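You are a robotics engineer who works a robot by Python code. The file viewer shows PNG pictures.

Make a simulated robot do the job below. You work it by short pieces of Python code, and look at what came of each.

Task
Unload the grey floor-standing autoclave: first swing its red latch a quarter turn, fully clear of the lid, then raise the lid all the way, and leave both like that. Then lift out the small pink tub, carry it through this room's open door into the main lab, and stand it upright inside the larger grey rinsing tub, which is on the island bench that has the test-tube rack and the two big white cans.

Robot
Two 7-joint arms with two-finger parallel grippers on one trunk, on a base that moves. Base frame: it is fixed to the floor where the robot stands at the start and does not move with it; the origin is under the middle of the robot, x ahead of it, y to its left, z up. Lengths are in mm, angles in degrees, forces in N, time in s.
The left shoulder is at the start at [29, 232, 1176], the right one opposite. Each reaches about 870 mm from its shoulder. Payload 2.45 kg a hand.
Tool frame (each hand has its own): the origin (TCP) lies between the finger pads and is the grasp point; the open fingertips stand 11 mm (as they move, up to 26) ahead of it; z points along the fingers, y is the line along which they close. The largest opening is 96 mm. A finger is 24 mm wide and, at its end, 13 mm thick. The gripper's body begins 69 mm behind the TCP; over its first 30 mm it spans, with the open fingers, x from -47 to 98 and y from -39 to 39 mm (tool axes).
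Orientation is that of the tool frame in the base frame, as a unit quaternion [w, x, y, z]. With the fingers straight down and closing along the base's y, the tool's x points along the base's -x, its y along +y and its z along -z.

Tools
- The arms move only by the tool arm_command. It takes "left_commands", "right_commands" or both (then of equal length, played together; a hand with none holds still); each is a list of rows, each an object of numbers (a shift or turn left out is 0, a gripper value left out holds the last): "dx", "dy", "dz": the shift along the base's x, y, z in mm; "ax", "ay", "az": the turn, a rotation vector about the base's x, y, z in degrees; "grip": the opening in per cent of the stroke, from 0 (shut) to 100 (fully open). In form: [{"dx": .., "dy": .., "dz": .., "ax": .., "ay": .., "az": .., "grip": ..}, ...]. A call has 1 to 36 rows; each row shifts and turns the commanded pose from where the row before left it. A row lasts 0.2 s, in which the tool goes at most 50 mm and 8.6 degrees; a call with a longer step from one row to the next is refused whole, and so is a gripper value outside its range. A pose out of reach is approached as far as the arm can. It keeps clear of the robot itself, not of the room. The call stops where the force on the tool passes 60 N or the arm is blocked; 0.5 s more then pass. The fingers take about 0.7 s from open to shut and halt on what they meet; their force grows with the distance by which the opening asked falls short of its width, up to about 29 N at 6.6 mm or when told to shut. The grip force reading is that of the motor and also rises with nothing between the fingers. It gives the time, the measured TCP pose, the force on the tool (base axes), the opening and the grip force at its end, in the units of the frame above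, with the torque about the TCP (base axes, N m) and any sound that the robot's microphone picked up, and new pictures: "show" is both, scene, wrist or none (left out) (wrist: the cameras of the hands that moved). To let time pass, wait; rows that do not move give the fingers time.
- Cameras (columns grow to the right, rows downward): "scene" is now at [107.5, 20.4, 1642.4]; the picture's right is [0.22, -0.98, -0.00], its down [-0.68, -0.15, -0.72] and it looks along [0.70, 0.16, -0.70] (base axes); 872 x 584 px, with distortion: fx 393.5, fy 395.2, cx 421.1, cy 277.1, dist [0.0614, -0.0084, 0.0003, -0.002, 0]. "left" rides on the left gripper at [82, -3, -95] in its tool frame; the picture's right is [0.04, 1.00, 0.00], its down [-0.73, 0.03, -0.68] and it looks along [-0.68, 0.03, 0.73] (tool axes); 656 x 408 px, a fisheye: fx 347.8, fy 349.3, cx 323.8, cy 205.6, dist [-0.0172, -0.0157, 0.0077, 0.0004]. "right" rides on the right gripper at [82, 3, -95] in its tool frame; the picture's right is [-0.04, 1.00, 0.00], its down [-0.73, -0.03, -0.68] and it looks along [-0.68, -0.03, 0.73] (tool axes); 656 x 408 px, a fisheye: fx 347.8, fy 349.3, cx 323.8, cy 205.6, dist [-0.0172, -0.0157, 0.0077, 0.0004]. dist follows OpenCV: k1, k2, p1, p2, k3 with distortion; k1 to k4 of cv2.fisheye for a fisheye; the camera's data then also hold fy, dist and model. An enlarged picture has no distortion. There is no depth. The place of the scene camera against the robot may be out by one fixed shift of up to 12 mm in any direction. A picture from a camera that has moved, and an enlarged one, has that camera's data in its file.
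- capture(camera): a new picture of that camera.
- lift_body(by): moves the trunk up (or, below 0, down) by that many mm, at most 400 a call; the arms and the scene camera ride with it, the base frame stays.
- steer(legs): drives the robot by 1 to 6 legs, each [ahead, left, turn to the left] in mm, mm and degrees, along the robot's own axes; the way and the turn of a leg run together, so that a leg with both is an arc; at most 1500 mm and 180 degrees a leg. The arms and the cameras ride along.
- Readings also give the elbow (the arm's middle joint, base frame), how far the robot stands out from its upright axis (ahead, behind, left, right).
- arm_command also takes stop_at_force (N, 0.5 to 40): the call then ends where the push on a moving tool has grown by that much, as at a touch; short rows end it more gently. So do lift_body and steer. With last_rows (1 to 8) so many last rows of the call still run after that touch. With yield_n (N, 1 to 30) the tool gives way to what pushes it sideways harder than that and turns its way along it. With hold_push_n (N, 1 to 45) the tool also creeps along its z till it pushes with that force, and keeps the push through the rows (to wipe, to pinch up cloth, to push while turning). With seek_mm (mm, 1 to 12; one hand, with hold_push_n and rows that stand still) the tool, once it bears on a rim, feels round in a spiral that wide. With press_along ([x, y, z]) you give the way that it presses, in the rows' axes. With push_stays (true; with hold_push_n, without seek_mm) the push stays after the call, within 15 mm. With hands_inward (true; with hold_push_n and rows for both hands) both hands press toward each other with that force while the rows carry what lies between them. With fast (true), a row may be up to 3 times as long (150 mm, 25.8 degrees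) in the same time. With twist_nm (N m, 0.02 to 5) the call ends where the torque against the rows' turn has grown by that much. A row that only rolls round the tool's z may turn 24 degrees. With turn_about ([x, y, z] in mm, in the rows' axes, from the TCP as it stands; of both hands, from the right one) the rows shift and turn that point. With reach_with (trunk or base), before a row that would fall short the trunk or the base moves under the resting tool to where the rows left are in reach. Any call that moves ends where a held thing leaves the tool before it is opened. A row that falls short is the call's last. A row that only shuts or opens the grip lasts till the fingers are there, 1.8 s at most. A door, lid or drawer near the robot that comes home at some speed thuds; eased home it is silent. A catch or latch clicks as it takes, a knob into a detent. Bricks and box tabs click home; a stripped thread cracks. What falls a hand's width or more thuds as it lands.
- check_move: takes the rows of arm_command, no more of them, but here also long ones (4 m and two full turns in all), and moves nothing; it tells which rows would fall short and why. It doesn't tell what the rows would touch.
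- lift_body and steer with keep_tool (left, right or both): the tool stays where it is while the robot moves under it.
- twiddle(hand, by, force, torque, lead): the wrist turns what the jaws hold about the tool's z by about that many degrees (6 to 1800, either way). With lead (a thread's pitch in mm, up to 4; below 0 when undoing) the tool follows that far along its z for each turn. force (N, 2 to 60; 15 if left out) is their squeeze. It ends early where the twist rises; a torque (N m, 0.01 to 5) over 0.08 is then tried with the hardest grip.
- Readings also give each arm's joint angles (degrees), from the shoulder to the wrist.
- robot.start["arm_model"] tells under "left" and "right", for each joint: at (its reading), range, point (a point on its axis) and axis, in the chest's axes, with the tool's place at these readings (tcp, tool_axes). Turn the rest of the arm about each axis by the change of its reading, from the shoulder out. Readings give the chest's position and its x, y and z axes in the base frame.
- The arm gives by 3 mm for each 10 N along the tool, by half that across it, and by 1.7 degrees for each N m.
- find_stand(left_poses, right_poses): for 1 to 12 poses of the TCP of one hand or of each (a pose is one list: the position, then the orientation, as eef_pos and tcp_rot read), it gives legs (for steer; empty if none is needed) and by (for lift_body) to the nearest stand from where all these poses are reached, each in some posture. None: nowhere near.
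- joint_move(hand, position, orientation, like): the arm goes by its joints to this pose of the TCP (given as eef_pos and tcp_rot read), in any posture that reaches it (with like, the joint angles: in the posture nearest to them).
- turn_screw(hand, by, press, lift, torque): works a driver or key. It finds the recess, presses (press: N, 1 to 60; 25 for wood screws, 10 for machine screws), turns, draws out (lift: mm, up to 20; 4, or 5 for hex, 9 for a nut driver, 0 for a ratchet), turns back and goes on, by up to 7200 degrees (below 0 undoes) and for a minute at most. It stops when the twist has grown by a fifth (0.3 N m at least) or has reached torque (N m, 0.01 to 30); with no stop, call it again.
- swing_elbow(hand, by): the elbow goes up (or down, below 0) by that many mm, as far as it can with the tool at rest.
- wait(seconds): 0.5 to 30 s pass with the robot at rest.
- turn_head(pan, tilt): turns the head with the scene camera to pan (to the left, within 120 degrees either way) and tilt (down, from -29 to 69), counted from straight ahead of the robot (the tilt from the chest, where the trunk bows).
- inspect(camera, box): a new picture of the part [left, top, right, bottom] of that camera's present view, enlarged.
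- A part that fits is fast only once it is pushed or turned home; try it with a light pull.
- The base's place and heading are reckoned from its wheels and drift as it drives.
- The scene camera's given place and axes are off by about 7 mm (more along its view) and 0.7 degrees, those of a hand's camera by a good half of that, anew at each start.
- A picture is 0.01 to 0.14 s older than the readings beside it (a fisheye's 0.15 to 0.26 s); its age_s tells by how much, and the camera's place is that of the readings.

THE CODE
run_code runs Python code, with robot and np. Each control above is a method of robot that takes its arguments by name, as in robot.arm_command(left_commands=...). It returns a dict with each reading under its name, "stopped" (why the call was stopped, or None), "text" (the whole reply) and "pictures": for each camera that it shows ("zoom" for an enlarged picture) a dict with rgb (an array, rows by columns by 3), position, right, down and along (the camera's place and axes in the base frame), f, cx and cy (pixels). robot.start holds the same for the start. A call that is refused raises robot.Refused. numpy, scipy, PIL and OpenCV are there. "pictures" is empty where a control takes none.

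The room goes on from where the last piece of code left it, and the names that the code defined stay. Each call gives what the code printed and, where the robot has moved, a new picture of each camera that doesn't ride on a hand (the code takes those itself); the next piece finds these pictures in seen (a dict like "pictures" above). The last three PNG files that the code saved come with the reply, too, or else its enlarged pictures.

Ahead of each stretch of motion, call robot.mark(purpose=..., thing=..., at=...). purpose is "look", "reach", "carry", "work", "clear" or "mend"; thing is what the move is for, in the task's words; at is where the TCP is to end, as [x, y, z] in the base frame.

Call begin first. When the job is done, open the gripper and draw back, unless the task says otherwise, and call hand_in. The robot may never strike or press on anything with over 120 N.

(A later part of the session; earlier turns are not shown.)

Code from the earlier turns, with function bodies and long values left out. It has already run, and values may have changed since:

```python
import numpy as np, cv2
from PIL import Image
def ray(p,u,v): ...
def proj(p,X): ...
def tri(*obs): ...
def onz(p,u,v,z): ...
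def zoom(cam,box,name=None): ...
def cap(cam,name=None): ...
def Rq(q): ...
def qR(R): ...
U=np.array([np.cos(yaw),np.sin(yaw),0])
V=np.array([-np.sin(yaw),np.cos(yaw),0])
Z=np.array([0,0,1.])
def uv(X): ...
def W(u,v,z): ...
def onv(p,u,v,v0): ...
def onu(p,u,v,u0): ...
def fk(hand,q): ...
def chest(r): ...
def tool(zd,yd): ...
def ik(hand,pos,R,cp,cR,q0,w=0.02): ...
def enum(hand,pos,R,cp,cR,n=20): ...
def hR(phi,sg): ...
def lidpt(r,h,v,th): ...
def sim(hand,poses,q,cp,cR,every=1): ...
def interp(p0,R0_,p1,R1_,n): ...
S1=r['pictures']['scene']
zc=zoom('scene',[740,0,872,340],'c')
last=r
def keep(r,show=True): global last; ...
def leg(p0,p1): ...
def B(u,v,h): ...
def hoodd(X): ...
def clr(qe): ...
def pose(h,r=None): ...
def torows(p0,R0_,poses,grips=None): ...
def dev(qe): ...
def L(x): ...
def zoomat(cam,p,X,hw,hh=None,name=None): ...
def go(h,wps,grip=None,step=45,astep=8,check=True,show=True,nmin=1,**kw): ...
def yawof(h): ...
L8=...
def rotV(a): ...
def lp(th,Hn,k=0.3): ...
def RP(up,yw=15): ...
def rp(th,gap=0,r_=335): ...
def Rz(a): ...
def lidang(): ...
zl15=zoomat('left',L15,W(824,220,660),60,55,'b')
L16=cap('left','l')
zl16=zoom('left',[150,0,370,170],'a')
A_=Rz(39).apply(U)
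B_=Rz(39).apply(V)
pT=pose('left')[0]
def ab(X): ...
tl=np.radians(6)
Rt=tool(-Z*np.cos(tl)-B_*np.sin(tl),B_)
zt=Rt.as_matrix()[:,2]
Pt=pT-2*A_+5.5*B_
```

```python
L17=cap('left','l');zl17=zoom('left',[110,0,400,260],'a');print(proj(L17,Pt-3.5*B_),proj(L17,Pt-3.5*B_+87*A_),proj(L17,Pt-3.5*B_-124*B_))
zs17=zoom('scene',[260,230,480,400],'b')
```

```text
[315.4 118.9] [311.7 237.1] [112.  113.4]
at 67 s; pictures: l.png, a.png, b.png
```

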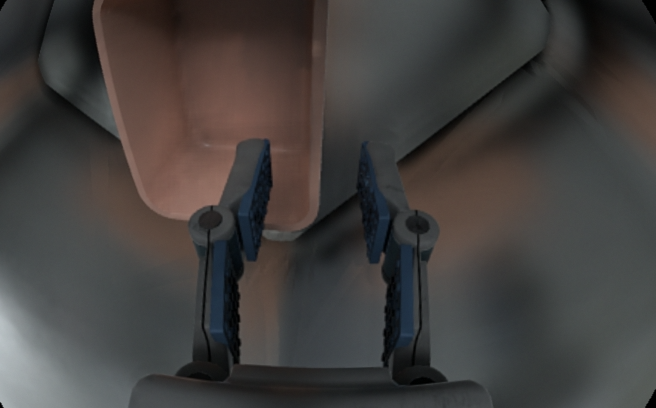

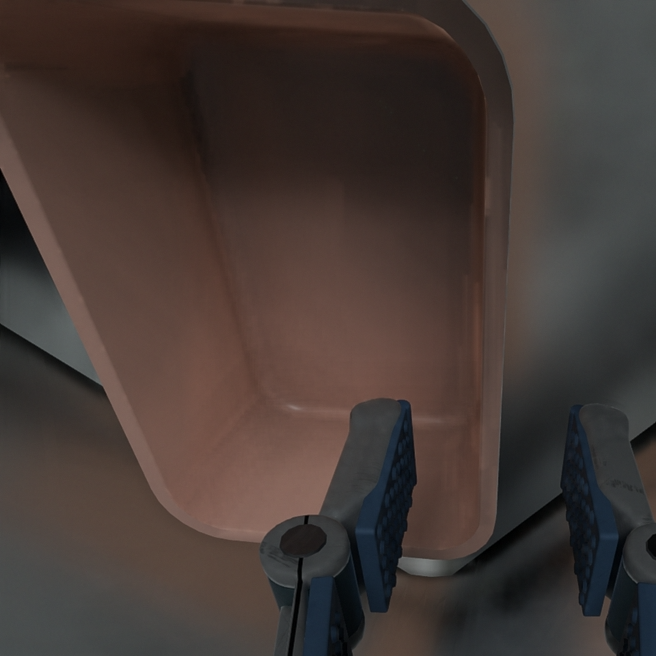

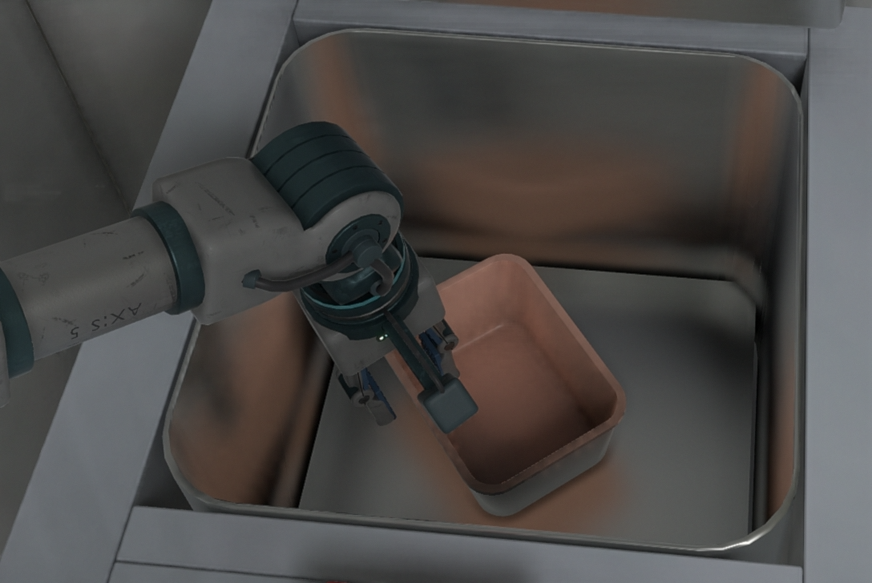

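```python
r=keep(robot.swing_elbow(hand='left',by=60))
Pt2=Pt-3*zt+0.7*B_
r=go('left',[(Pt2-8*zt,Rt,3),(Pt2,Rt,1)])
if r and r['stopped'] is None and np.linalg.norm(r['left_force'])<4:
    r=keep(robot.arm_command(left_commands=[dict(grip=20),dict(grip=0)]))
L18=cap('left','l');zs18=zoom('scene',[260,230,480,400],'b')
```

```text
stopped: None | t 67.7 | base [202.7, 36.8, -14.3] uv [186.3  88. ] out [647.0, 313.0, 448.0, 323.0] chest z 1054.2
  left uvz [788.9 270.4 712.6] F [ 0.5  0.5 -0.5] M [0.0, -0.02, 0.0] w 36.7 0.1 q [ 107.   27. -128.   78.  -74.   53.  -97.] elb [ 554.  454. 1080.]
  right uvz [ 693.1 -116.6  927.9] F [ 0.6 -0.9  0. ] M [0.01, 0.0, 0.0] w 0.0 23.3 q [  2.   7.  -4. 139.  -1. -32.   7.] elb [ 234. -182.  711.]
stopped: None | t 69.0 | base [202.8, 36.8, -14.3] uv [186.4  88. ] out [651.0, 313.0, 436.0, 323.0] chest z 1054.5
  left uvz [795.1 266.4 653.5] F [ 0.6 -0.3 -1. ] M [-0.05, 0.01, 0.02] w 36.7 0.1 q [  98.   25. -124.   71.  -78.   51.  -99.] elb [ 559.  445. 1029.]
  right uvz [ 692.9 -116.5  928.1] F [-0.7 -0.1  0.8] M [0.03, 0.0, 0.01] w 0.0 23.8 q [  2.   7.  -4. 139.  -1. -32.   7.] elb [ 232. -183.  713.]
 extra {"left joints allow a turn about the tool's z of": [70.0, -280.0]}
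stopped: None | t 69.9 | base [202.8, 36.8, -14.3] uv [186.4  88. ] out [652.0, 313.0, 436.0, 323.0] chest z 1054.5
  left uvz [795.3 266.5 653. ] F [0.1 0.  0.1] M [0.0, -0.03, 0.0] w 3.4 25.2 q [  98.   25. -124.   71.  -77.   51.  -99.] elb [ 559.  445. 1029.]
  right uvz [ 692.9 -116.5  928. ] F [ 0.4  0.  -0.6] M [-0.02, 0.01, -0.02] w 0.0 23.8 q [  2.   7.  -4. 139.  -1. -32.   7.] elb [ 232. -183.  713.]
 extra {'left_mean force': [-0.19, 0.04, 0.0], 'right_mean force': [-0.05, 0.22, -0.14], "left joints allow a turn about the tool's z of": [70.0, -280.0]}
at 70 s; pictures: scene, l.png, b.png
```

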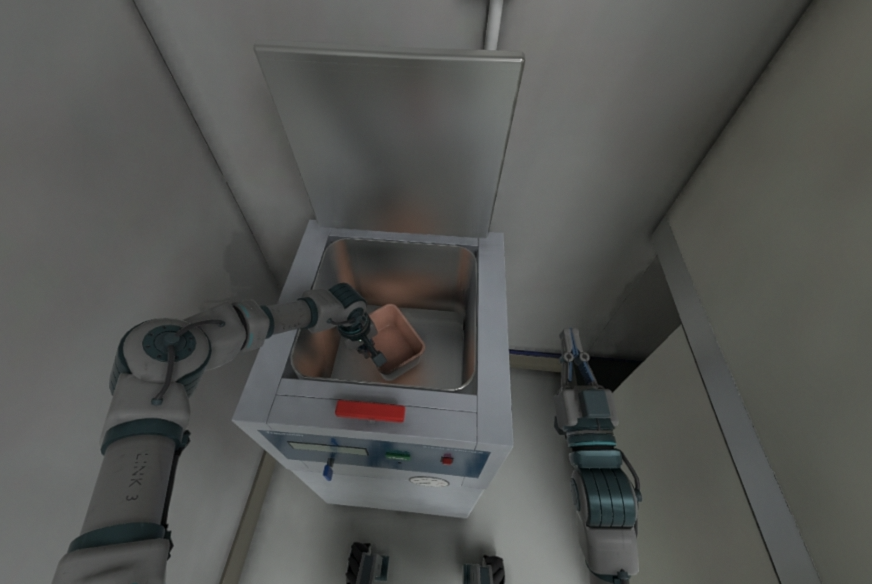

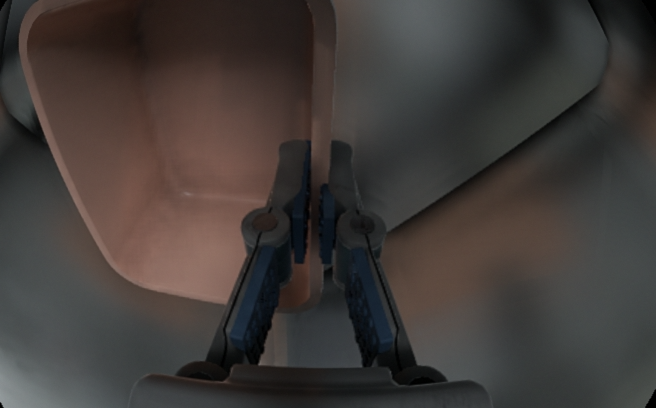

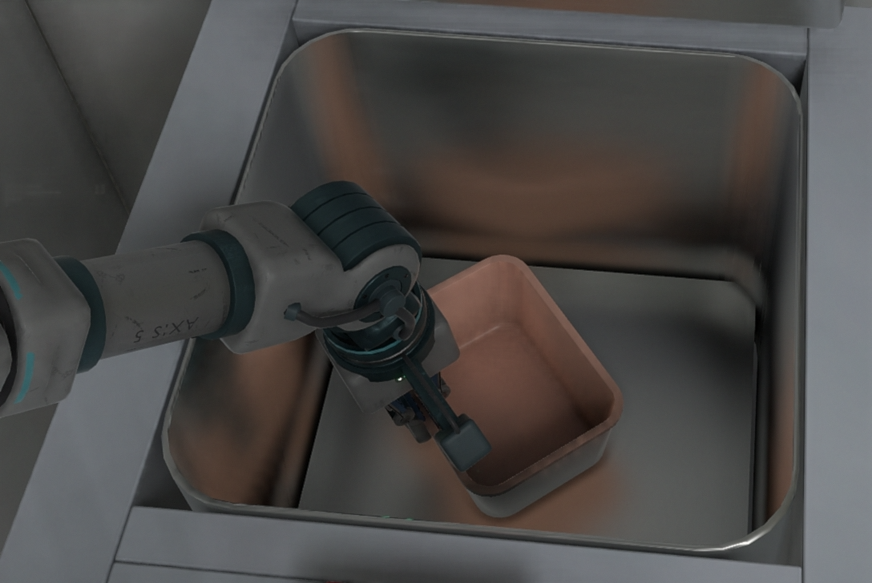

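```python
p0,Rl0=pose('left');Rcarry=Rl0
robot.mark(purpose='carry',thing='small pink tub',at=L(W(610,160,1010)))
P=[(pp,Rl0) for pp in [p0+W(0,0,8),p0+W(-3,0,28),p0+W(-10,-2,60)]]
P+=interp(P[-1][0],Rl0,W(765,255,930),Rl0,5)
P+=[(pp,Rl0) for pp in [W(753,248,970),W(726,232,997),W(690,209,1008),W(655,188,1010),W(628,171,1010),W(613,162,1010),W(610,160,1010)]]
rows=torows(p0,Rl0,P)
ck=robot.check_move(left_commands=rows)['text'];print(ck)
if 'every row' in ck:
    r=keep(robot.arm_command(left_commands=rows));L19=cap('left','l')
```

```text
every row is in reach
stopped: None | t 73.4 | base [202.7, 36.8, -14.3] uv [186.3  88. ] out [529.0, 313.0, 451.0, 323.0] chest z 1054.1
  left uvz [ 610.1  161.5 1010.4] F [ 0.3  0.4 -0.8] M [0.03, 0.04, 0.02] w 2.8 25.7 q [ 142.   30. -110.  113.  -58.   75.  -68.] elb [ 471.  470. 1257.]
  right uvz [ 693.2 -116.9  927.6] F [-0.  -1.4  0. ] M [0.01, 0.02, -0.01] w 0.0 23.3 q [  2.   7.  -4. 139.  -1. -32.   7.] elb [ 234. -182.  710.]
 extra {"left joints allow a turn about the tool's z of": [110.0, -270.0]}
at 73 s; pictures: scene, l.png
```

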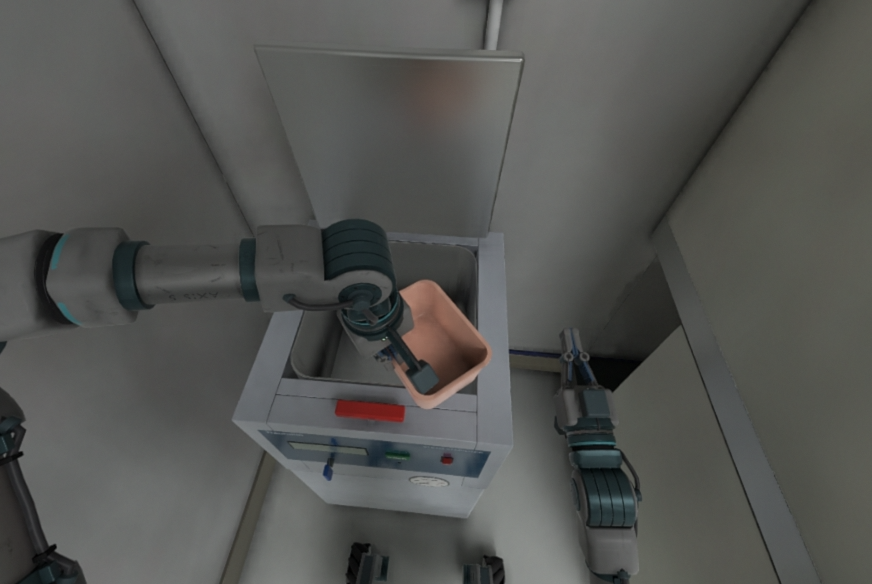

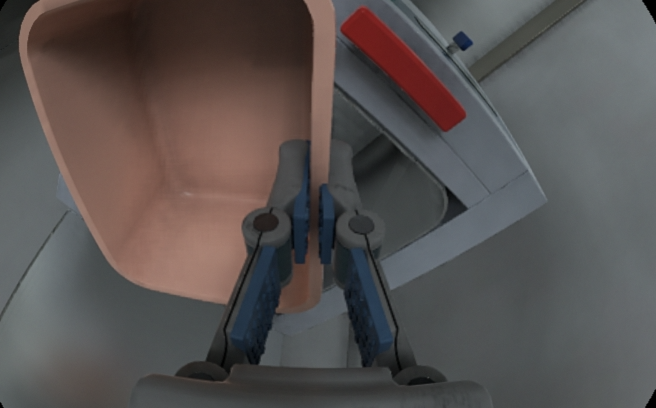

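```python
cp,cR=chest(last);p0,Rl0=pose('left')
for q3 in(-120,-130,-140,-146):
    q,e,P,mg=ik('left',p0,Rl0,cp,cR,[142+(-110-q3)*.3,30+(110+q3)*.9,q3,113,-58,75+(110+q3)*.6,-68]);print(q.round(),round(e,1),uv(P[3]).round())
print(np.array([uv(onz(zc,*px,0)) for px in[(645,485),(855,572)]]))
```

```text
[ 147.   28. -117.  113.  -54.   70.  -72.] 0.0 [ 462.  460. 1276.]
[ 152.   25. -123.  113.  -49.   66.  -75.] 0.0 [ 447.  447. 1297.]
[ 156.   23. -128.  113.  -44.   62.  -79.] 0.0 [ 433.  432. 1315.]
[ 158.   21. -131.  113.  -41.   60.  -82.] 0.0 [ 425.  423. 1324.]
[[-3941.2 -2647.2     0. ]
 [-3986.7 -1745.      0. ]]
at 73 s; pictures: none, as the robot has not moved
```

```python
for px in[(537,186),(575,150),(380,168),(530,228)]: print(px,uv(onz(L8,*px,0)))
for px in[(585,385),(655,350)]: print(px,uv(onz(L8,*px,850)))
for px in[(871,583),(871,400),(600,583)]: print('S1',px,uv(onz(S1,*px,0)))
Image.fromarray(L8['rgb']).resize((1312,816),Image.LANCZOS).save('a.png')
```

```text
(537, 186) [-547.8  494.7    0. ]
(575, 150) [-587.8  262.2    0. ]
(380, 168) [129.9 710.    0. ]
(530, 228) [-725.8  700.2    0. ]
(585, 385) [-351.6  561.6  850. ]
(655, 350) [-571.   382.1  850. ]
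S1 (871, 583) [-1874.5  -582.3    -0. ]
S1 (871, 400) [-3067.7 -1270.      0. ]
S1 (600, 583) [-901.3 -804.     0. ]
at 73 s; pictures: a.png
```

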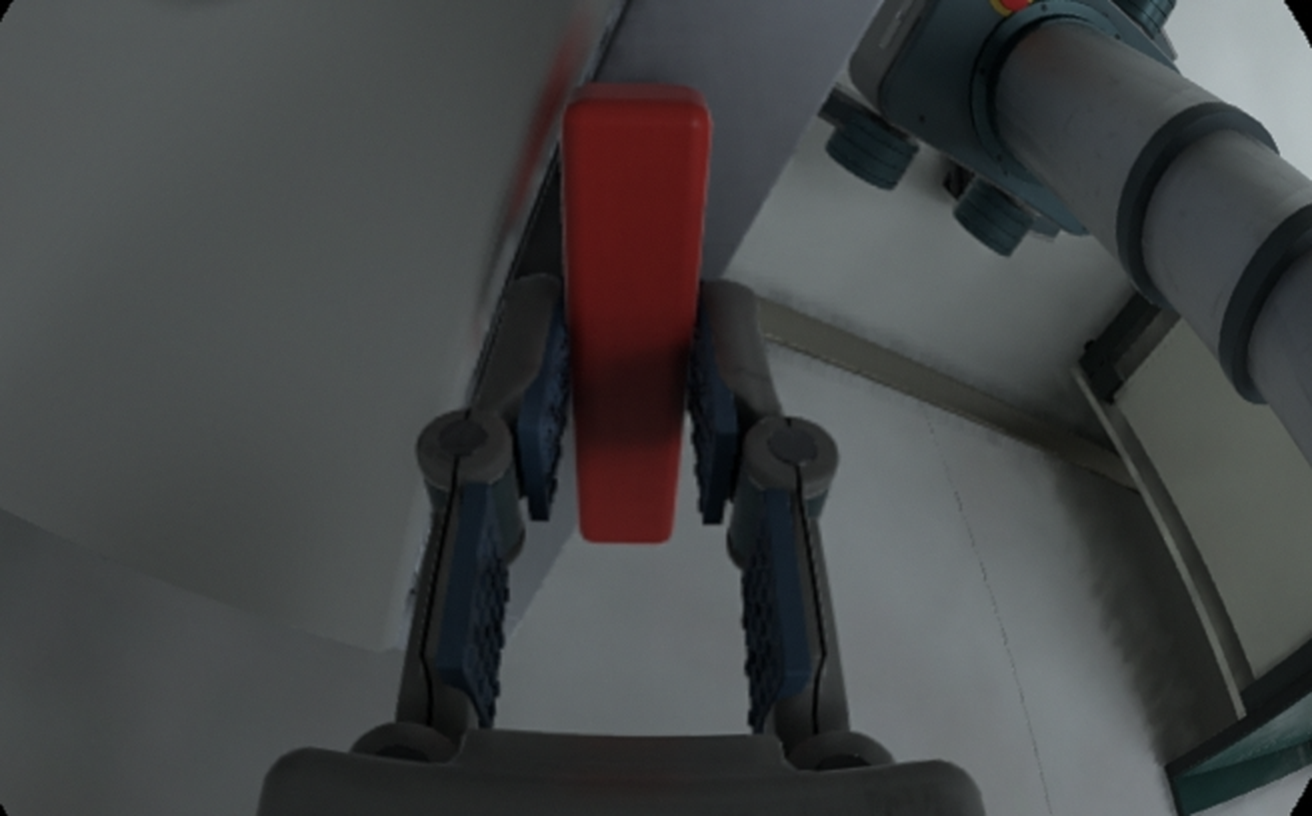

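```python
robot.mark(purpose='carry',thing='small pink tub',at=L(W(610,160,1190)))
r=keep(robot.lift_body(by=180))
robot.mark(purpose='look',thing='way to the open door',at=L(last['left_eef_pos']))
r=keep(robot.turn_head(pan=-120,tilt=45),False);S20=r['pictures']['scene']
```

```text
stopped: None | t 76.2 | base [202.7, 36.8, -14.3] uv [186.3  88. ] out [529.0, 313.0, 450.0, 322.0] chest z 1234.5
  left uvz [ 609.2  162.6 1188.1] F [ 0.2 -1.  -0.5] M [0.03, -0.01, 0.02] w 2.8 26.0 q [106.  31. -80. 108. -75.  97. -62.] elb [ 506.  476. 1319.]
  right uvz [ 693.1 -116.1 1108. ] F [-0.  -0.6 -1. ] M [0.0, -0.01, 0.0] w 0.0 23.5 q [ -2.   6.  -4. 134.   0. -31.   6.] elb [ 230. -181.  893.]
at 79 s; pictures: scene
```

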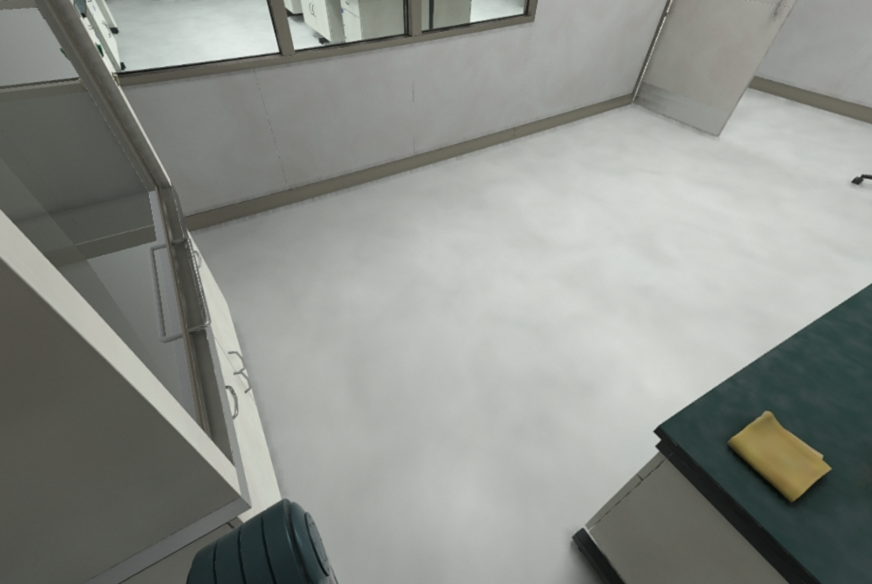

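```python
print('cam',uv(S20['position']))
print('bench foot',uv(onz(S20,572,540,20)),uv(onz(S20,604,583,20)))
for z_ in(780,800,830,860,900): print(z_,[uv(onz(S20,*px,z_)).round() for px in[(659,427),(871,284),(818,583)]])
print('hood',[uv(onz(S20,*px,z_)).round() for px,z_ in[((251,507),800),((246,499),855),((173,190),855),((200,255),170)]],onv(S20,0,215,-430),onv(S20,0,255,-390))
print('sash handle',uv(tri((S20,209,326),(S1,200,486))[0]),uv(tri((S20,187,240),(S1,228,375))[0]))
print('door',[uv(onz(S20,*px,0)).round() for px in[(633,104),(718,137),(750,88),(871,124),(856,185),(190,231)]])
za=zoom('scene',[540,380,860,584],'a');zb=zoom('scene',[610,0,872,200],'b')
```

```text
cam [ 138.4    3.5 1700.2]
bench foot [-515.5  -50.3   20. ] [-521.8   85.6   20. ]
780 [array([-563.,  -93.,  780.]), array([-1522.,   -96.,   780.]), array([-562.,  225.,  780.])]
800 [array([-548.,  -91.,  800.]), array([-1486.,   -94.,   800.]), array([-547.,  220.,  800.])]
830 [array([-525.,  -88.,  830.]), array([-1432.,   -91.,   830.]), array([-524.,  213.,  830.])]
860 [array([-502.,  -84.,  860.]), array([-1378.,   -88.,   860.]), array([-501.,  206.,  860.])]
900 [array([-472.,  -80.,  900.]), array([-1306.,   -83.,   900.]), array([-471.,  196.,  900.])]
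hood [array([ 310., -382.,  800.]), array([ 305., -377.,  855.]), array([  311., -1595.,   855.]), array([  398., -2104.,   170.])] [ 312.  -430.  1482.8] [ 315.5 -390.  1469.4]
sash handle [ 302.9 -849.4  855.7] [  299.9 -1210.9   885.2]
door [array([-3909., -2642.,     0.]), array([-3939., -1739.,    -0.]), array([-5287., -2282.,     0.]), array([-5287., -1204.,     0.]), array([-4034.,  -747.,     0.]), array([  447., -2626.,     0.])]
at 79 s; pictures: a.png, b.png
```

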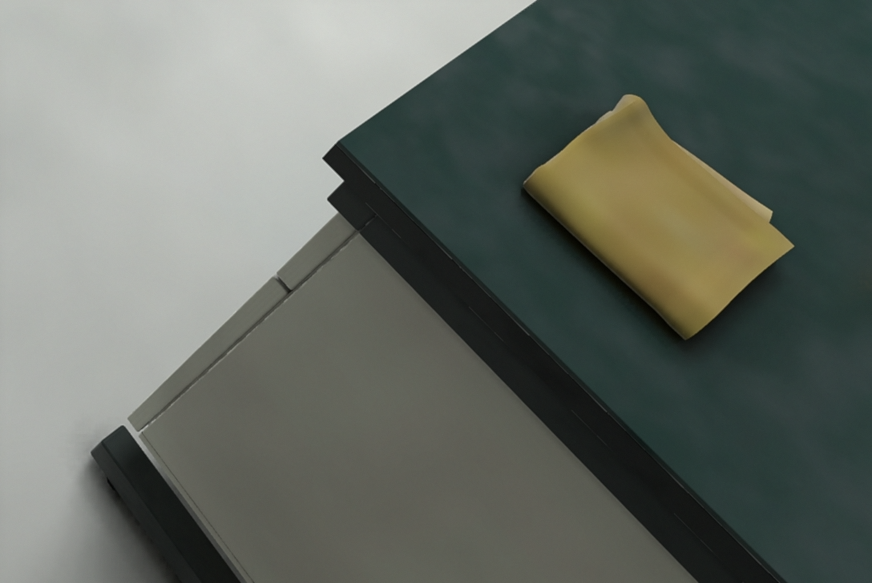

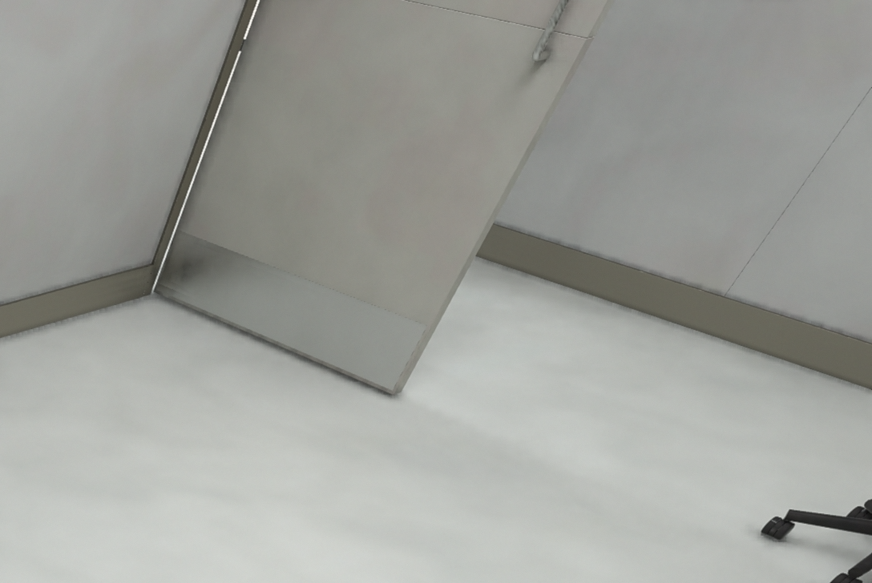

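```python
robot.mark(purpose='carry',thing='small pink tub',at=L(last['left_eef_pos']))
r=keep(robot.swing_elbow(hand='left',by=215))
def body():
    x,y,h=last['robot x, y, heading'];Ri=Rz(-h);o=np.array([x,y,0]);cp,cR=chest(last);S=[]
    for hd in('left','right'):
        t,R,P=fk(hd,last[hd+'_joint angles']);P=cp+P@cR.T;t=cp+cR@t;R=cR@R
        for k in np.linspace(0,1,5): S.append((*Ri.apply(P[1]+(P[3]-P[1])*k-o),72))
        for k in np.linspace(.25,1,4): S.append((*Ri.apply(P[3]+(P[5]-P[3])*k-o),58))
        S.append((*Ri.apply(t-o),32));S.append((*Ri.apply(t-90*R[:,2]-o),55));S.append((*Ri.apply(t+R@[82,0,-95]-o),35))
        if hd=='left' and holding: S.append((*Ri.apply(t+R@[0,-62,0]-o),100))
    for a_ in np.linspace(-275,275,7):
        for l_ in(-200,0,200): S.append((a_,l_,100,42))
    S.append((0,0,800,160));S.append((0,0,1200,190))
    return np.array(S)
holding=True
def clear(S,u,v,h,OB):
    c_,s_=np.cos(np.radians(h)),np.sin(np.radians(h));X=np.c_[u+S[:,0]*c_-S[:,1]*s_,v+S[:,0]*s_+S[:,1]*c_,S[:,2]]
    out={}
    for n,(u0,u1,v0,v1,z1) in OB.items():
        d=np.sqrt(np.maximum(np.maximum(u0-X[:,0],X[:,0]-u1),0)**2+np.maximum(np.maximum(v0-X[:,1],X[:,1]-v1),0)**2+np.maximum(X[:,2]-z1,0)**2)-S[:,3]
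        out[n]=d.min()
    return out
def arc(p0,lg,n=25):
    p=np.array(p0,float);out=[]
    for i in range(n):
        a=np.radians(p[2]+lg[2]/n/2);p=p+[(lg[0]*np.cos(a)-lg[1]*np.sin(a))/n,(lg[0]*np.sin(a)+lg[1]*np.cos(a))/n,lg[2]/n];out.append(p)
    return out
def here():
    x,y,h=last['robot x, y, heading'];return [*uv(np.array([x,y,0]))[:2],h+15]
def plan(wps,OB):
    S=body();p=here();legs=[]
    for w in wps:
        lg=leg(p,w);cl=[clear(S,*x,OB) for x in arc(p,lg)];print(w,np.round(lg),{n:round(min(c_[n] for c_ in cl)) for n in OB});legs.append(lg);p=w
    return legs
OB={'hood':(305,1100,-1650,-380,2300),'hh':(265,310,-1230,-830,950),'bench':(-3000,-498,-88,640,865),'wall':(-5000,1100,615,800,3000),'auto':(520,1030,-45,435,890)}
legs=plan([(-55,125,0),(-55,125,-108),(-215,-400,-108),(-800,-1000,-165)],OB)
```

```text
stopped: None | t 80.4 | base [202.7, 36.8, -14.3] uv [186.3  88. ] out [529.0, 314.0, 349.0, 323.0] chest z 1235.4
  left uvz [ 608.6  159.2 1189.6] F [-0.2  0.1 -0.1] M [0.03, 0.03, 0.01] w 2.8 25.6 q [ 156.   11. -143.  108.  -27.   54.  -96.] elb [ 378.  372. 1531.]
  right uvz [ 692.3 -119.2 1108. ] F [-0.3 -0.1 -0.3] M [-0.01, 0.03, 0.05] w 0.0 23.3 q [ -2.   6.  -4. 134.   0. -31.   6.] elb [ 230. -181.  893.]
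(-55, 125, 0) [-241.   38.   -1.] {'hood': 145, 'hh': 579, 'bench': 126, 'wall': 139, 'auto': 26}
(-55, 125, -108) [   0.    0. -108.] {'hood': 46, 'hh': 459, 'bench': 61, 'wall': 108, 'auto': 193}
(-215, -400, -108) [549.  10.   0.] {'hood': 144, 'hh': 348, 'bench': 23, 'wall': 146, 'auto': 264}
(-800, -1000, -165) [873.  34. -57.] {'hood': 220, 'hh': 321, 'bench': 139, 'wall': 679, 'auto': 462}
at 80 s; pictures: scene
```

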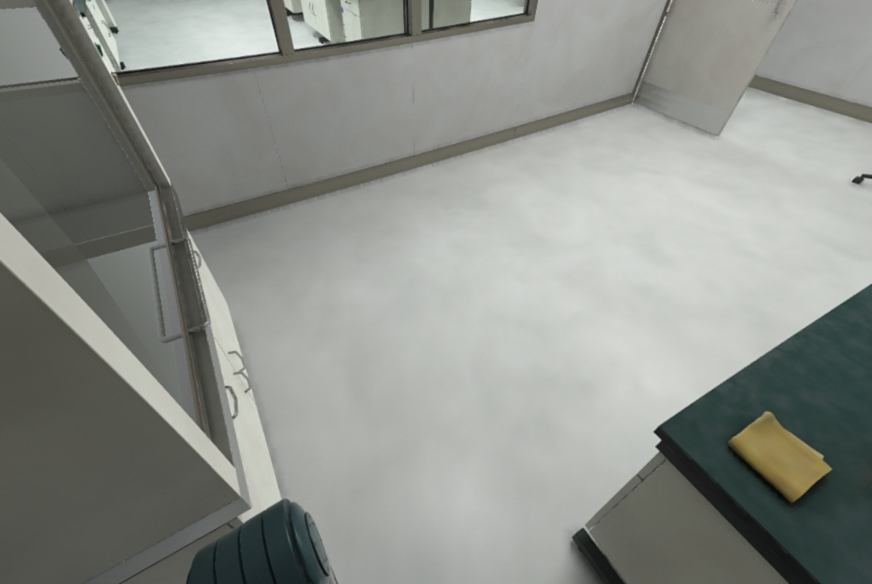

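```python
legs=plan([(-55,152,0),(-55,152,-100),(-150,-400,-100),(-750,-1080,-165)],OB)
robot.mark(purpose='carry',thing='small pink tub',at=L(W(-1850,-4900,950)))
keep(robot.turn_head(pan=-5,tilt=38),False);Image.fromarray(last['pictures']['scene']['rgb']).save('a.png')
r=keep(robot.steer(legs=legs[:2]));S21=r['pictures']['scene'];print(here())
```

```text
(-55, 152, 0) [-241.   65.   -1.] {'hood': 146, 'hh': 580, 'bench': 126, 'wall': 112, 'auto': 26}
(-55, 152, -100) [   0.    0. -100.] {'hood': 68, 'hh': 484, 'bench': 61, 'wall': 81, 'auto': 183}
(-150, -400, -100) [560.   2.   0.] {'hood': 95, 'hh': 251, 'bench': 57, 'wall': 138, 'auto': 292}
(-750, -1080, -165) [957.  18. -65.] {'hood': 160, 'hh': 244, 'bench': 167, 'wall': 699, 'auto': 412}
stopped: None | t 88.6 | base [-7.4, 157.3, -113.0] uv [-47.9 150. ] out [529.0, 312.0, 351.0, 321.0] chest z 1235.3
  left uvz [ -42.5 -274.5 1189.7] F [-0.8  0.3 -1.3] M [-0.01, 0.0, 0.01] w 2.8 25.7 q [ 155.   12. -143.  108.  -27.   54.  -96.] elb [ 199.  -79. 1532.]
  right uvz [-329.1 -316.1 1108.7] F [ 0.   0.  -0.9] M [0.02, 0.01, 0.04] w 0.0 23.3 q [ -2.   6.  -4. 134.   0. -31.   6.] elb [-321.  151.  895.]
[np.float64(-47.860086909165624), np.float64(150.0248715415118), -98.0]
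at 89 s; pictures: scene, a.png
```

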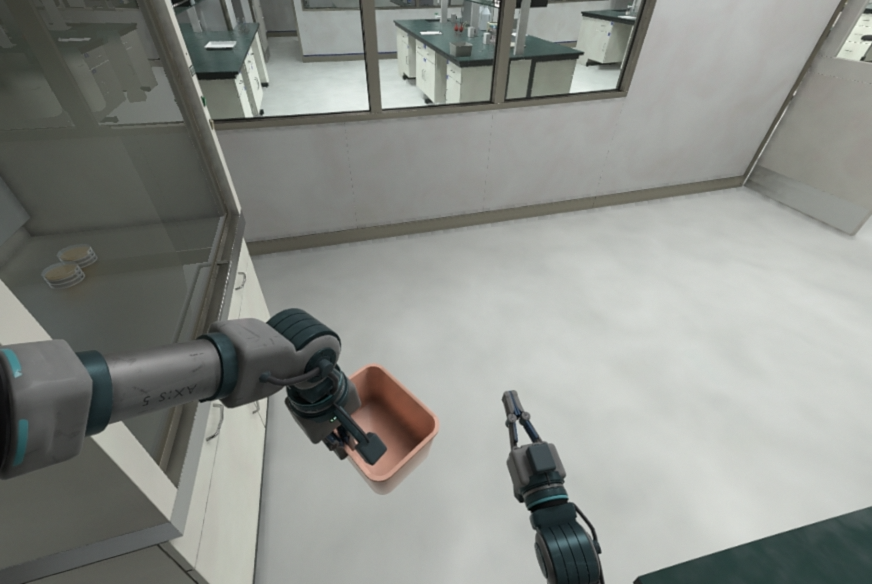

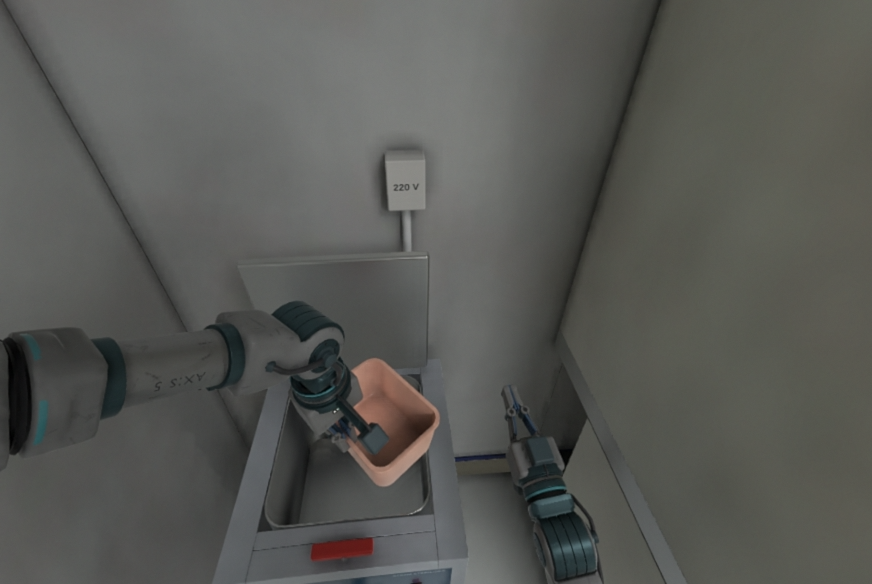

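```python
hc=uv(onz(S21,171,521,855));bc=uv(onz(S21,639,575,860));print('hood',hc,'bench',bc,'door',uv(onz(S21,742,186,0)),uv(onz(S21,853,236,0)))
legs=plan([(-145,-400,-100),(-750,-1100,-168),(-2200,-1250,-180)],OB)
if abs(hc[0]-305)<25 and abs(bc[0]+502)<25:
    r=keep(robot.steer(legs=legs));S22=r['pictures']['scene'];print(here())
```

```text
hood [ 318.5 -378.4  855. ] bench [-502.8  -95.1  860. ] door [-3865.1 -2734.2     0. ] [-3909.3 -1809.4     0. ]
(-145, -400, -100) [558. -10.  -2.] {'hood': 83, 'hh': 247, 'bench': 64, 'wall': 145, 'auto': 293}
(-750, -1100, -168) [980.  54. -68.] {'hood': 154, 'hh': 223, 'bench': 174, 'wall': 700, 'auto': 406}
(-2200, -1250, -180) [1460.   -2.  -12.] {'hood': 761, 'hh': 721, 'bench': 693, 'wall': 1396, 'auto': 1326}
stopped: None | t 103.3 | base [-2354.8, -565.7, 164.1] uv [-2128.1 -1155.9] out [528.0, 314.0, 352.0, 321.0] chest z 1234.7
  left uvz [-2547.1 -1212.8  1191.3] F [ 0.4  0.3 -0.3] M [-0.02, 0.04, -0.02] w 2.8 26.1 q [ 155.   12. -143.  108.  -27.   54.  -96.] elb [-2322. -1432.  1532.]
  right uvz [-2622.1  -932.8  1108.7] F [ 0.7 -1.  -0.1] M [-0.02, 0.0, -0.02] w 0.0 23.9 q [ -2.   6.  -4. 134.   0. -31.   6.] elb [-2160.  -883.   890.]
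 extra {'cut short': 'leg 2'}
[np.float64(-2128.1482019310024), np.float64(-1155.8913273391418), 179.1]
at 103 s; pictures: scene
```

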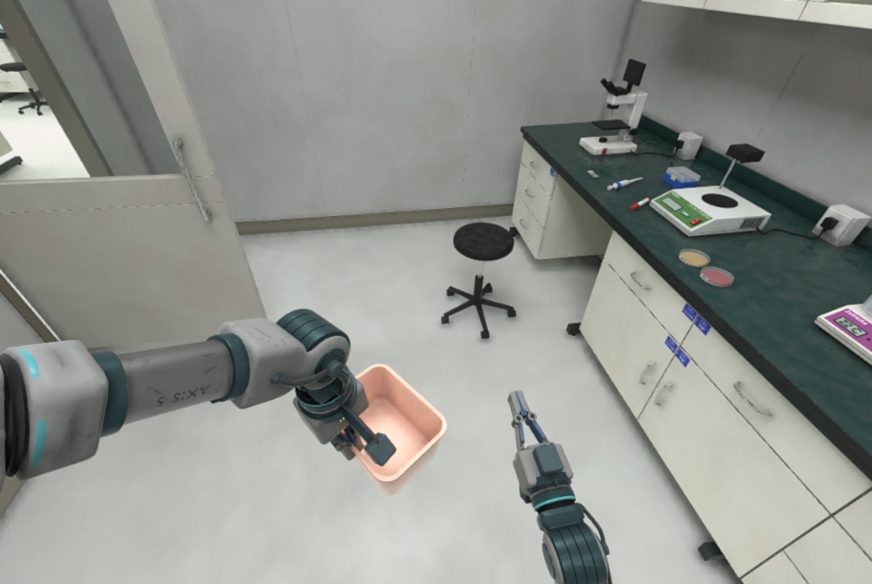

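```python
print([l for l in r['text'].split('\n') if not l.startswith(('left','right'))])
for n,px,z_ in[('leaf',(268,325),0),('leaf2',(100,346),0),('wall',(243,236),0),('wall',(510,215),0),('stool',(445,324),0),('stool',(485,338),0),('stool',(450,297),0),('stool',(512,318),0),('stool',(488,293),0),('seat',(454,240),480),('bench',(521,128),860),('bench',(871,455),860),('bench',(700,300),860),('side wall',(3,518),0)]:
    print(n,uv(onz(S22,*px,z_)).round())
```

```text
['clock: 103.3', 'trunk travel left (down, up): [-403.0, 164.0]', 'robot x, y, heading: [-2354.8, -565.7, 164.1]', 'stands out: [528.0, 314.0, 352.0, 321.0]', 'chest position: [-2357.5, -559.4, 1234.7]', 'chest axes: [[-0.9615, 0.2741, -0.0201], [-0.2742, -0.9617, 0.0005], [-0.0192, 0.006, 0.9998]]', 'head pan, tilt: [-5.1, 37.9]', 'cut short: leg 2']
leaf [-4028. -1881.     0.]
leaf2 [-3966. -2760.     0.]
wall [-5075. -2273.     0.]
wall [-5191.   -42.     0.]
stool [-3920.  -815.     0.]
stool [-3782.  -598.    -0.]
stool [-4165.  -743.     0.]
stool [-3929.  -392.    -0.]
stool [-4178.  -484.     0.]
seat [-4111.  -751.   480.]
bench [-4823.  -199.   860.]
bench [-2591.  -129.   860.]
bench [-3094.  -151.   860.]
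side wall [-3087. -2651.     0.]
at 103 s; pictures: none, as the robot has not moved
```

```python
OB={'leaf':(-3990,-3840,-2750,-1815,2100),'stool':(-4230,-3740,-850,-350,500),'end':(-5500,-5080,-3000,600,3000),'bench':(-5000,-500,-190,600,865),'side':(-3860,1000,-2900,-2650,3000)}
legs=plan([(-3300,-1265,183),(-4150,-1295,183),(-4400,-1400,272)],OB)
r=keep(robot.steer(legs=legs));S23=r['pictures']['scene'];print(here())
```

```text
(-3300, -1265, 183) [1174.   88.    4.] {'leaf': 378, 'stool': 235, 'end': 1228, 'bench': 625, 'side': 1025}
(-4150, -1295, 183) [850. -15.   0.] {'leaf': 172, 'stool': 184, 'end': 378, 'bench': 735, 'side': 1011}
(-4400, -1400, 272) [ 273. -126.   89.] {'leaf': 190, 'stool': 65, 'end': 257, 'bench': 725, 'side': 846}
stopped: None | t 117.1 | base [-4579.6, -198.1, -105.7] uv [-4372.3 -1376.6] out [529.0, 305.0, 351.0, 321.0] chest z 1234.7
  left uvz [-4314.2 -1798.3  1189.7] F [ 0.1 -0.2 -0.7] M [-0.01, -0.05, -0.01] w 2.8 25.4 q [ 155.   12. -143.  108.  -27.   54.  -96.] elb [-4097. -1571.  1530.]
  right uvz [-4595.2 -1873.8  1108.2] F [-0.2 -0.7 -0.3] M [0.01, 0.02, 0.03] w 0.0 23.3 q [ -2.   6.  -4. 134.   0. -31.   6.] elb [-4644. -1408.   895.]
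 extra {'cut short': 'leg 3'}
[np.float64(-4372.281861238608), np.float64(-1376.6376051393686), -90.7]
at 117 s; pictures: scene
```

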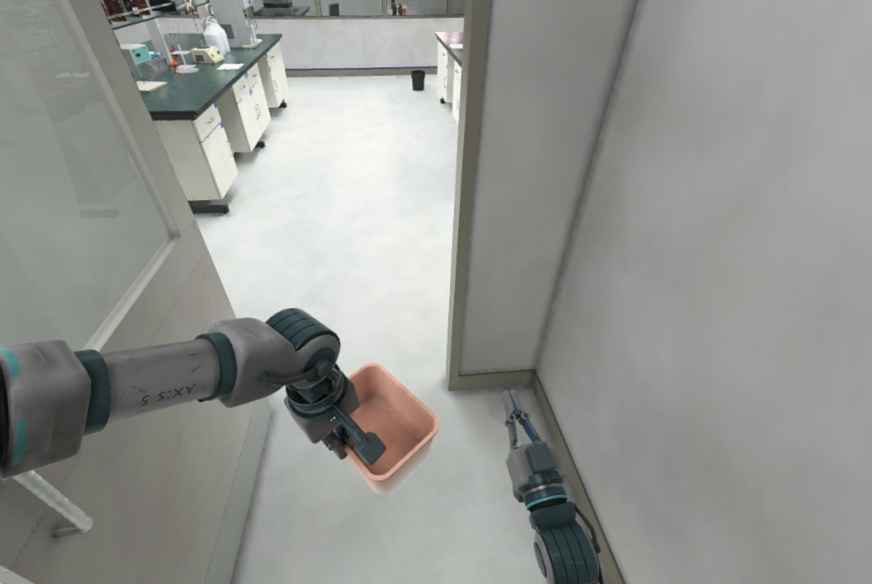

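```python
print('cam',uv(S23['position']))
for n,px,z_ in[('jamb',(449,391),0),('jamb far',(446,378),0),('corner',(532,386),0),('end wall',(612,583),0),('leaf',(271,410),8),('leaf',(232,583),8),('bench corner',(196,112),860),('bench far',(282,34),860),('bench foot',(228,213),0)]:
    print(n,uv(onz(S23,*px,z_)).round())
l0,l1=onz(S23,271,410,8),onz(S23,232,583,8);n_=np.cross(l1-l0,Z);n_/=np.linalg.norm(n_)
def onpl(p,u,v,X0,n):
    o,d=ray(p,u,v);return o+d*((X0-o)@n)/(d@n)
hf=onpl(S23,55,534,l0,n_);print('bar foot',uv(hf),'bar',uv(onz(S23,91,526,hf[2])))
print('hinge side',[uv(onpl(S23,*px,l0,n_)).round() for px in[(238,317),(152,120),(98,0)]])
za=zoom('scene',[0,380,300,584],'a');zb=zoom('scene',[90,0,300,140],'b');L23=cap('left','l')
```

```text
cam [-4388.2 -1473.2  1712. ]
jamb [-4659. -2689.     0.]
jamb far [-4656. -2770.     0.]
corner [-5091. -2676.     0.]
end wall [-5098. -1867.     0.]
leaf [-3781. -2673.     8.]
leaf [-3788. -2005.     8.]
bench corner [-3118. -4588.   860.]
bench far [-3108. -8346.   860.]
bench foot [-3039. -4711.     0.]
bar foot [-3789.6 -1833.4   917. ] bar [-3842.5 -1838.    917. ]
hinge side [array([-3781., -2700.,   602.]), array([-3781., -2674.,  1364.]), array([-3781., -2667.,  1622.])]
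at 117 s; pictures: a.png, b.png, l.png
```

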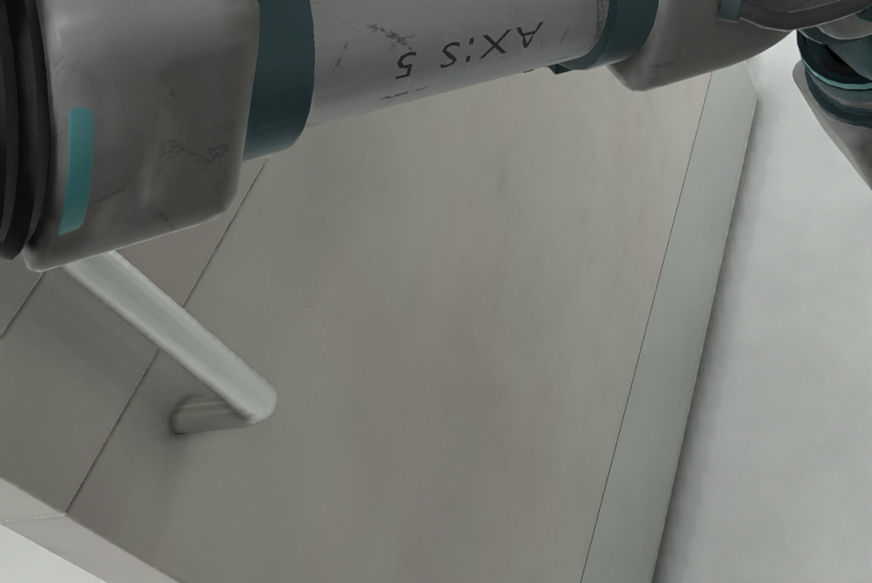

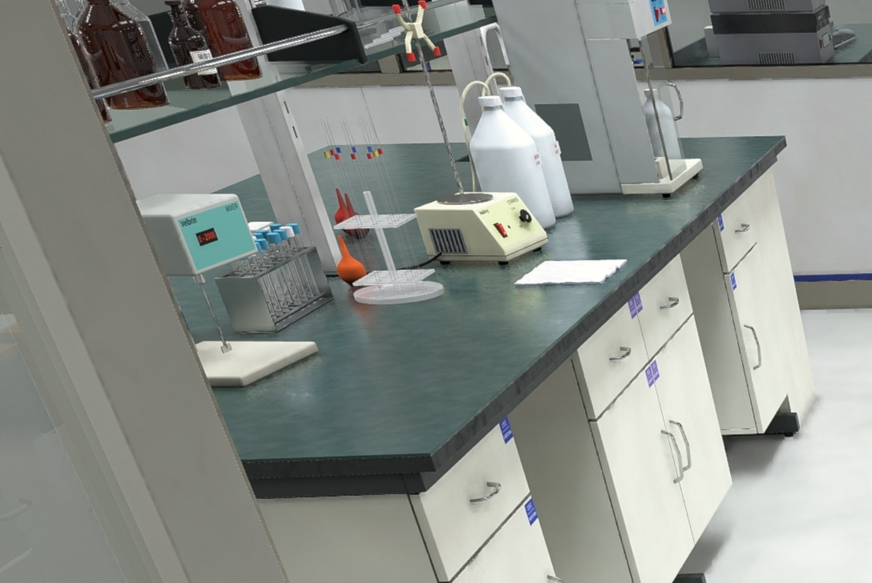

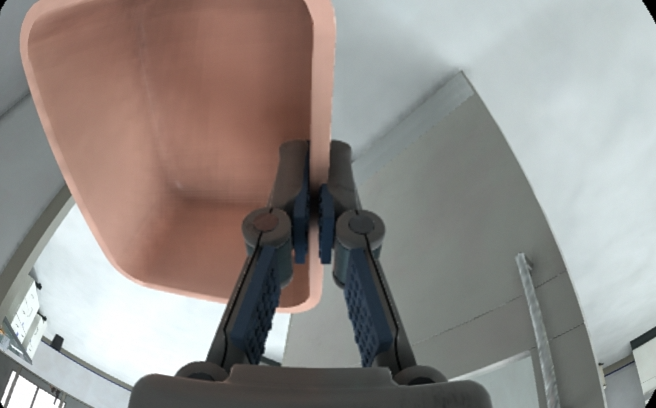

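```python
OB={'leaf':(-3788,-3700,-2780,-1760,2100),'bar':(-3848,-3780,-1860,-1815,1400),'jamb':(-5200,-4655,-2780,-2680,2100)}
legs=plan([(-4265,-2000,270)],OB)
r=keep(robot.steer(legs=legs));S24=r['pictures']['scene'];print(here())
print(proj(S24,W(-4659,-2689,0)),proj(S24,W(-3781,-2674,1364)),proj(S24,W(-3118,-4588,860)))
```

```text
(-4265, -2000, 270) [623. 111.   1.] {'leaf': 127, 'bar': 133, 'jamb': 222}
stopped: None | t 121.1 | base [-4645.9, -813.3, -105.4] uv [-4277.1 -1988. ] out [530.0, 310.0, 352.0, 321.0] chest z 1234.7
  left uvz [-4209.3 -2412.2  1190.4] F [ 0.2 -0.1 -1.1] M [0.04, -0.03, -0.01] w 2.8 25.8 q [ 155.   12. -143.  108.  -27.   54.  -96.] elb [-3991. -2186.  1532.]
  right uvz [-4486.8 -2491.2  1107. ] F [ 0.8 -0.6  0.5] M [0.0, 0.01, -0.01] w 0.0 23.6 q [ -2.   6.  -4. 134.   0. -31.   6.] elb [-4541. -2027.   894.]
[np.float64(-4277.097266974502), np.float64(-1988.0348761627001), -90.4]
[502.6 526. ] [ 59.6 240.5] [184.8 141.8]
at 121 s; pictures: scene
```

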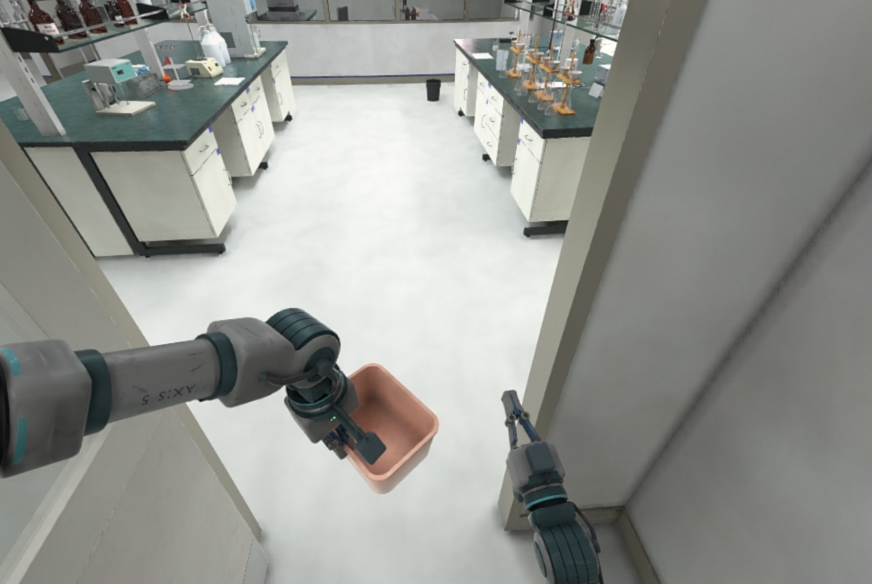

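```python
print([uv(onz(S24,*px,0)).round() for px in[(504,530),(498,507),(268,562),(262,535),(100,257),(528,237)]],uv(onz(S24,543,129,860)),uv(onz(S24,185,141,860)),uv(onz(S24,22,143,860)))
OB['wall']=(-3790,1000,-2790,-2670,2100);OB['isl']=(-3120,-1550,-8350,-4585,865)
legs=plan([(-4238,-2350,270),(-4238,-3300,270),(-3850,-3720,355)],OB)
r=keep(robot.steer(legs=legs));S25=r['pictures']['scene'];print(here())
```

```text
[array([-4661., -2675.,     0.]), array([-4658., -2755.,     0.]), array([-3787., -2664.,     0.]), array([-3746., -2752.,     0.]), array([-2201., -4713.,     0.]), array([-5397., -4697.,     0.])] [-5331.4 -4651.8   860. ] [-3114.5 -4601.7   860. ] [-2277.2 -4589.    860. ]
(-4238, -2350, 270) [362.  40.   0.] {'leaf': 92, 'bar': 169, 'jamb': 136, 'wall': 132, 'isl': 2011}
(-4238, -3300, 270) [950.   0.   0.] {'leaf': 92, 'bar': 274, 'jamb': 81, 'wall': 90, 'isl': 1310}
(-3850, -3720, 355) [628.   3.  85.] {'leaf': 329, 'bar': 1155, 'jamb': 305, 'wall': 321, 'isl': 668}
stopped: None | t 131.5 | base [-4674.5, -2558.2, -20.0] uv [-3853.1 -3680.9] out [530.0, 310.0, 353.0, 320.0] chest z 1234.9
  left uvz [-3425.2 -3653.3  1189.4] F [ 0.1  0.9 -0.4] M [0.04, 0.05, 0.02] w 2.8 26.2 q [ 156.   12. -143.  108.  -27.   54.  -96.] elb [-3637. -3422.  1532.]
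  right uvz [-3368.2 -3937.7  1107.5] F [-0.  -0.7  0.3] M [-0.03, 0.0, -0.02] w 0.0 23.5 q [ -2.   6.  -4. 134.   0. -31.   6.] elb [-3837. -3956.   893.]
 extra {'cut short': 'leg 3'}
[np.float64(-3853.109393806981), np.float64(-3680.8810751444275), -5.0]
at 132 s; pictures: scene
```

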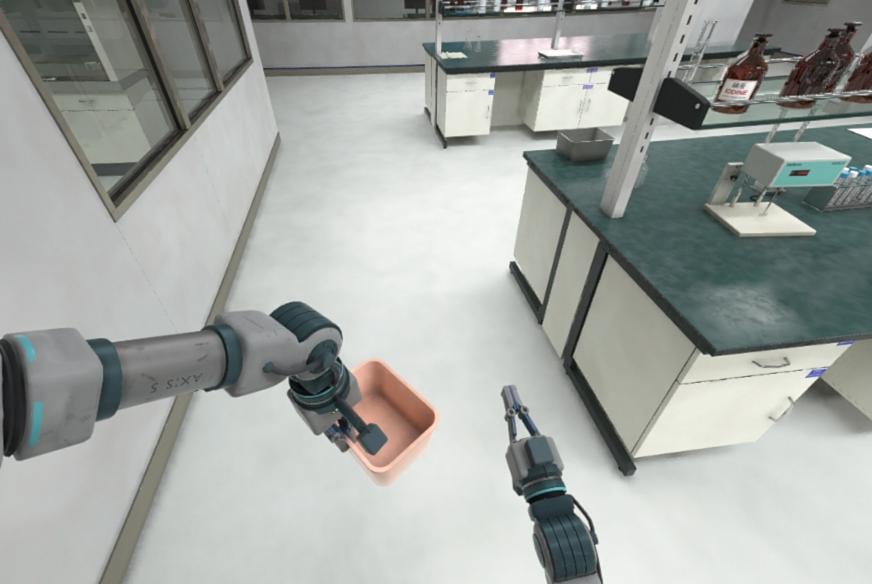

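```python
for z_ in(840,860,880): print(z_,[uv(onz(S25,*px,z_)).round() for px in[(714,350),(524,152),(584,154),(611,217),(447,69)]])
print('foot',uv(onz(S25,629,477,0)),uv(onz(S25,512,272,0)),'corner tri',uv(tri((S25,714,350),(S24,185,141))[0]))
zg=zoom('scene',[510,100,670,200],'a')
```

```text
840 [array([-3134., -4659.,   840.]), array([-1595., -4704.,   840.]), array([-1693., -5029.,   840.]), array([-2389., -4790.,   840.]), array([  706., -4767.,   840.])]
860 [array([-3148., -4637.,   860.]), array([-1644., -4681.,   860.]), array([-1741., -4999.,   860.]), array([-2420., -4765.,   860.]), array([  603., -4743.,   860.])]
880 [array([-3162., -4615.,   880.]), array([-1694., -4658.,   880.]), array([-1788., -4969.,   880.]), array([-2452., -4740.,   880.]), array([  501., -4718.,   880.])]
foot [-3098.2 -4711.5     0. ] [-1665.5 -4732.7     0. ] corner tri [-3107.6 -4663.7   835.3]
at 132 s; pictures: a.png
```

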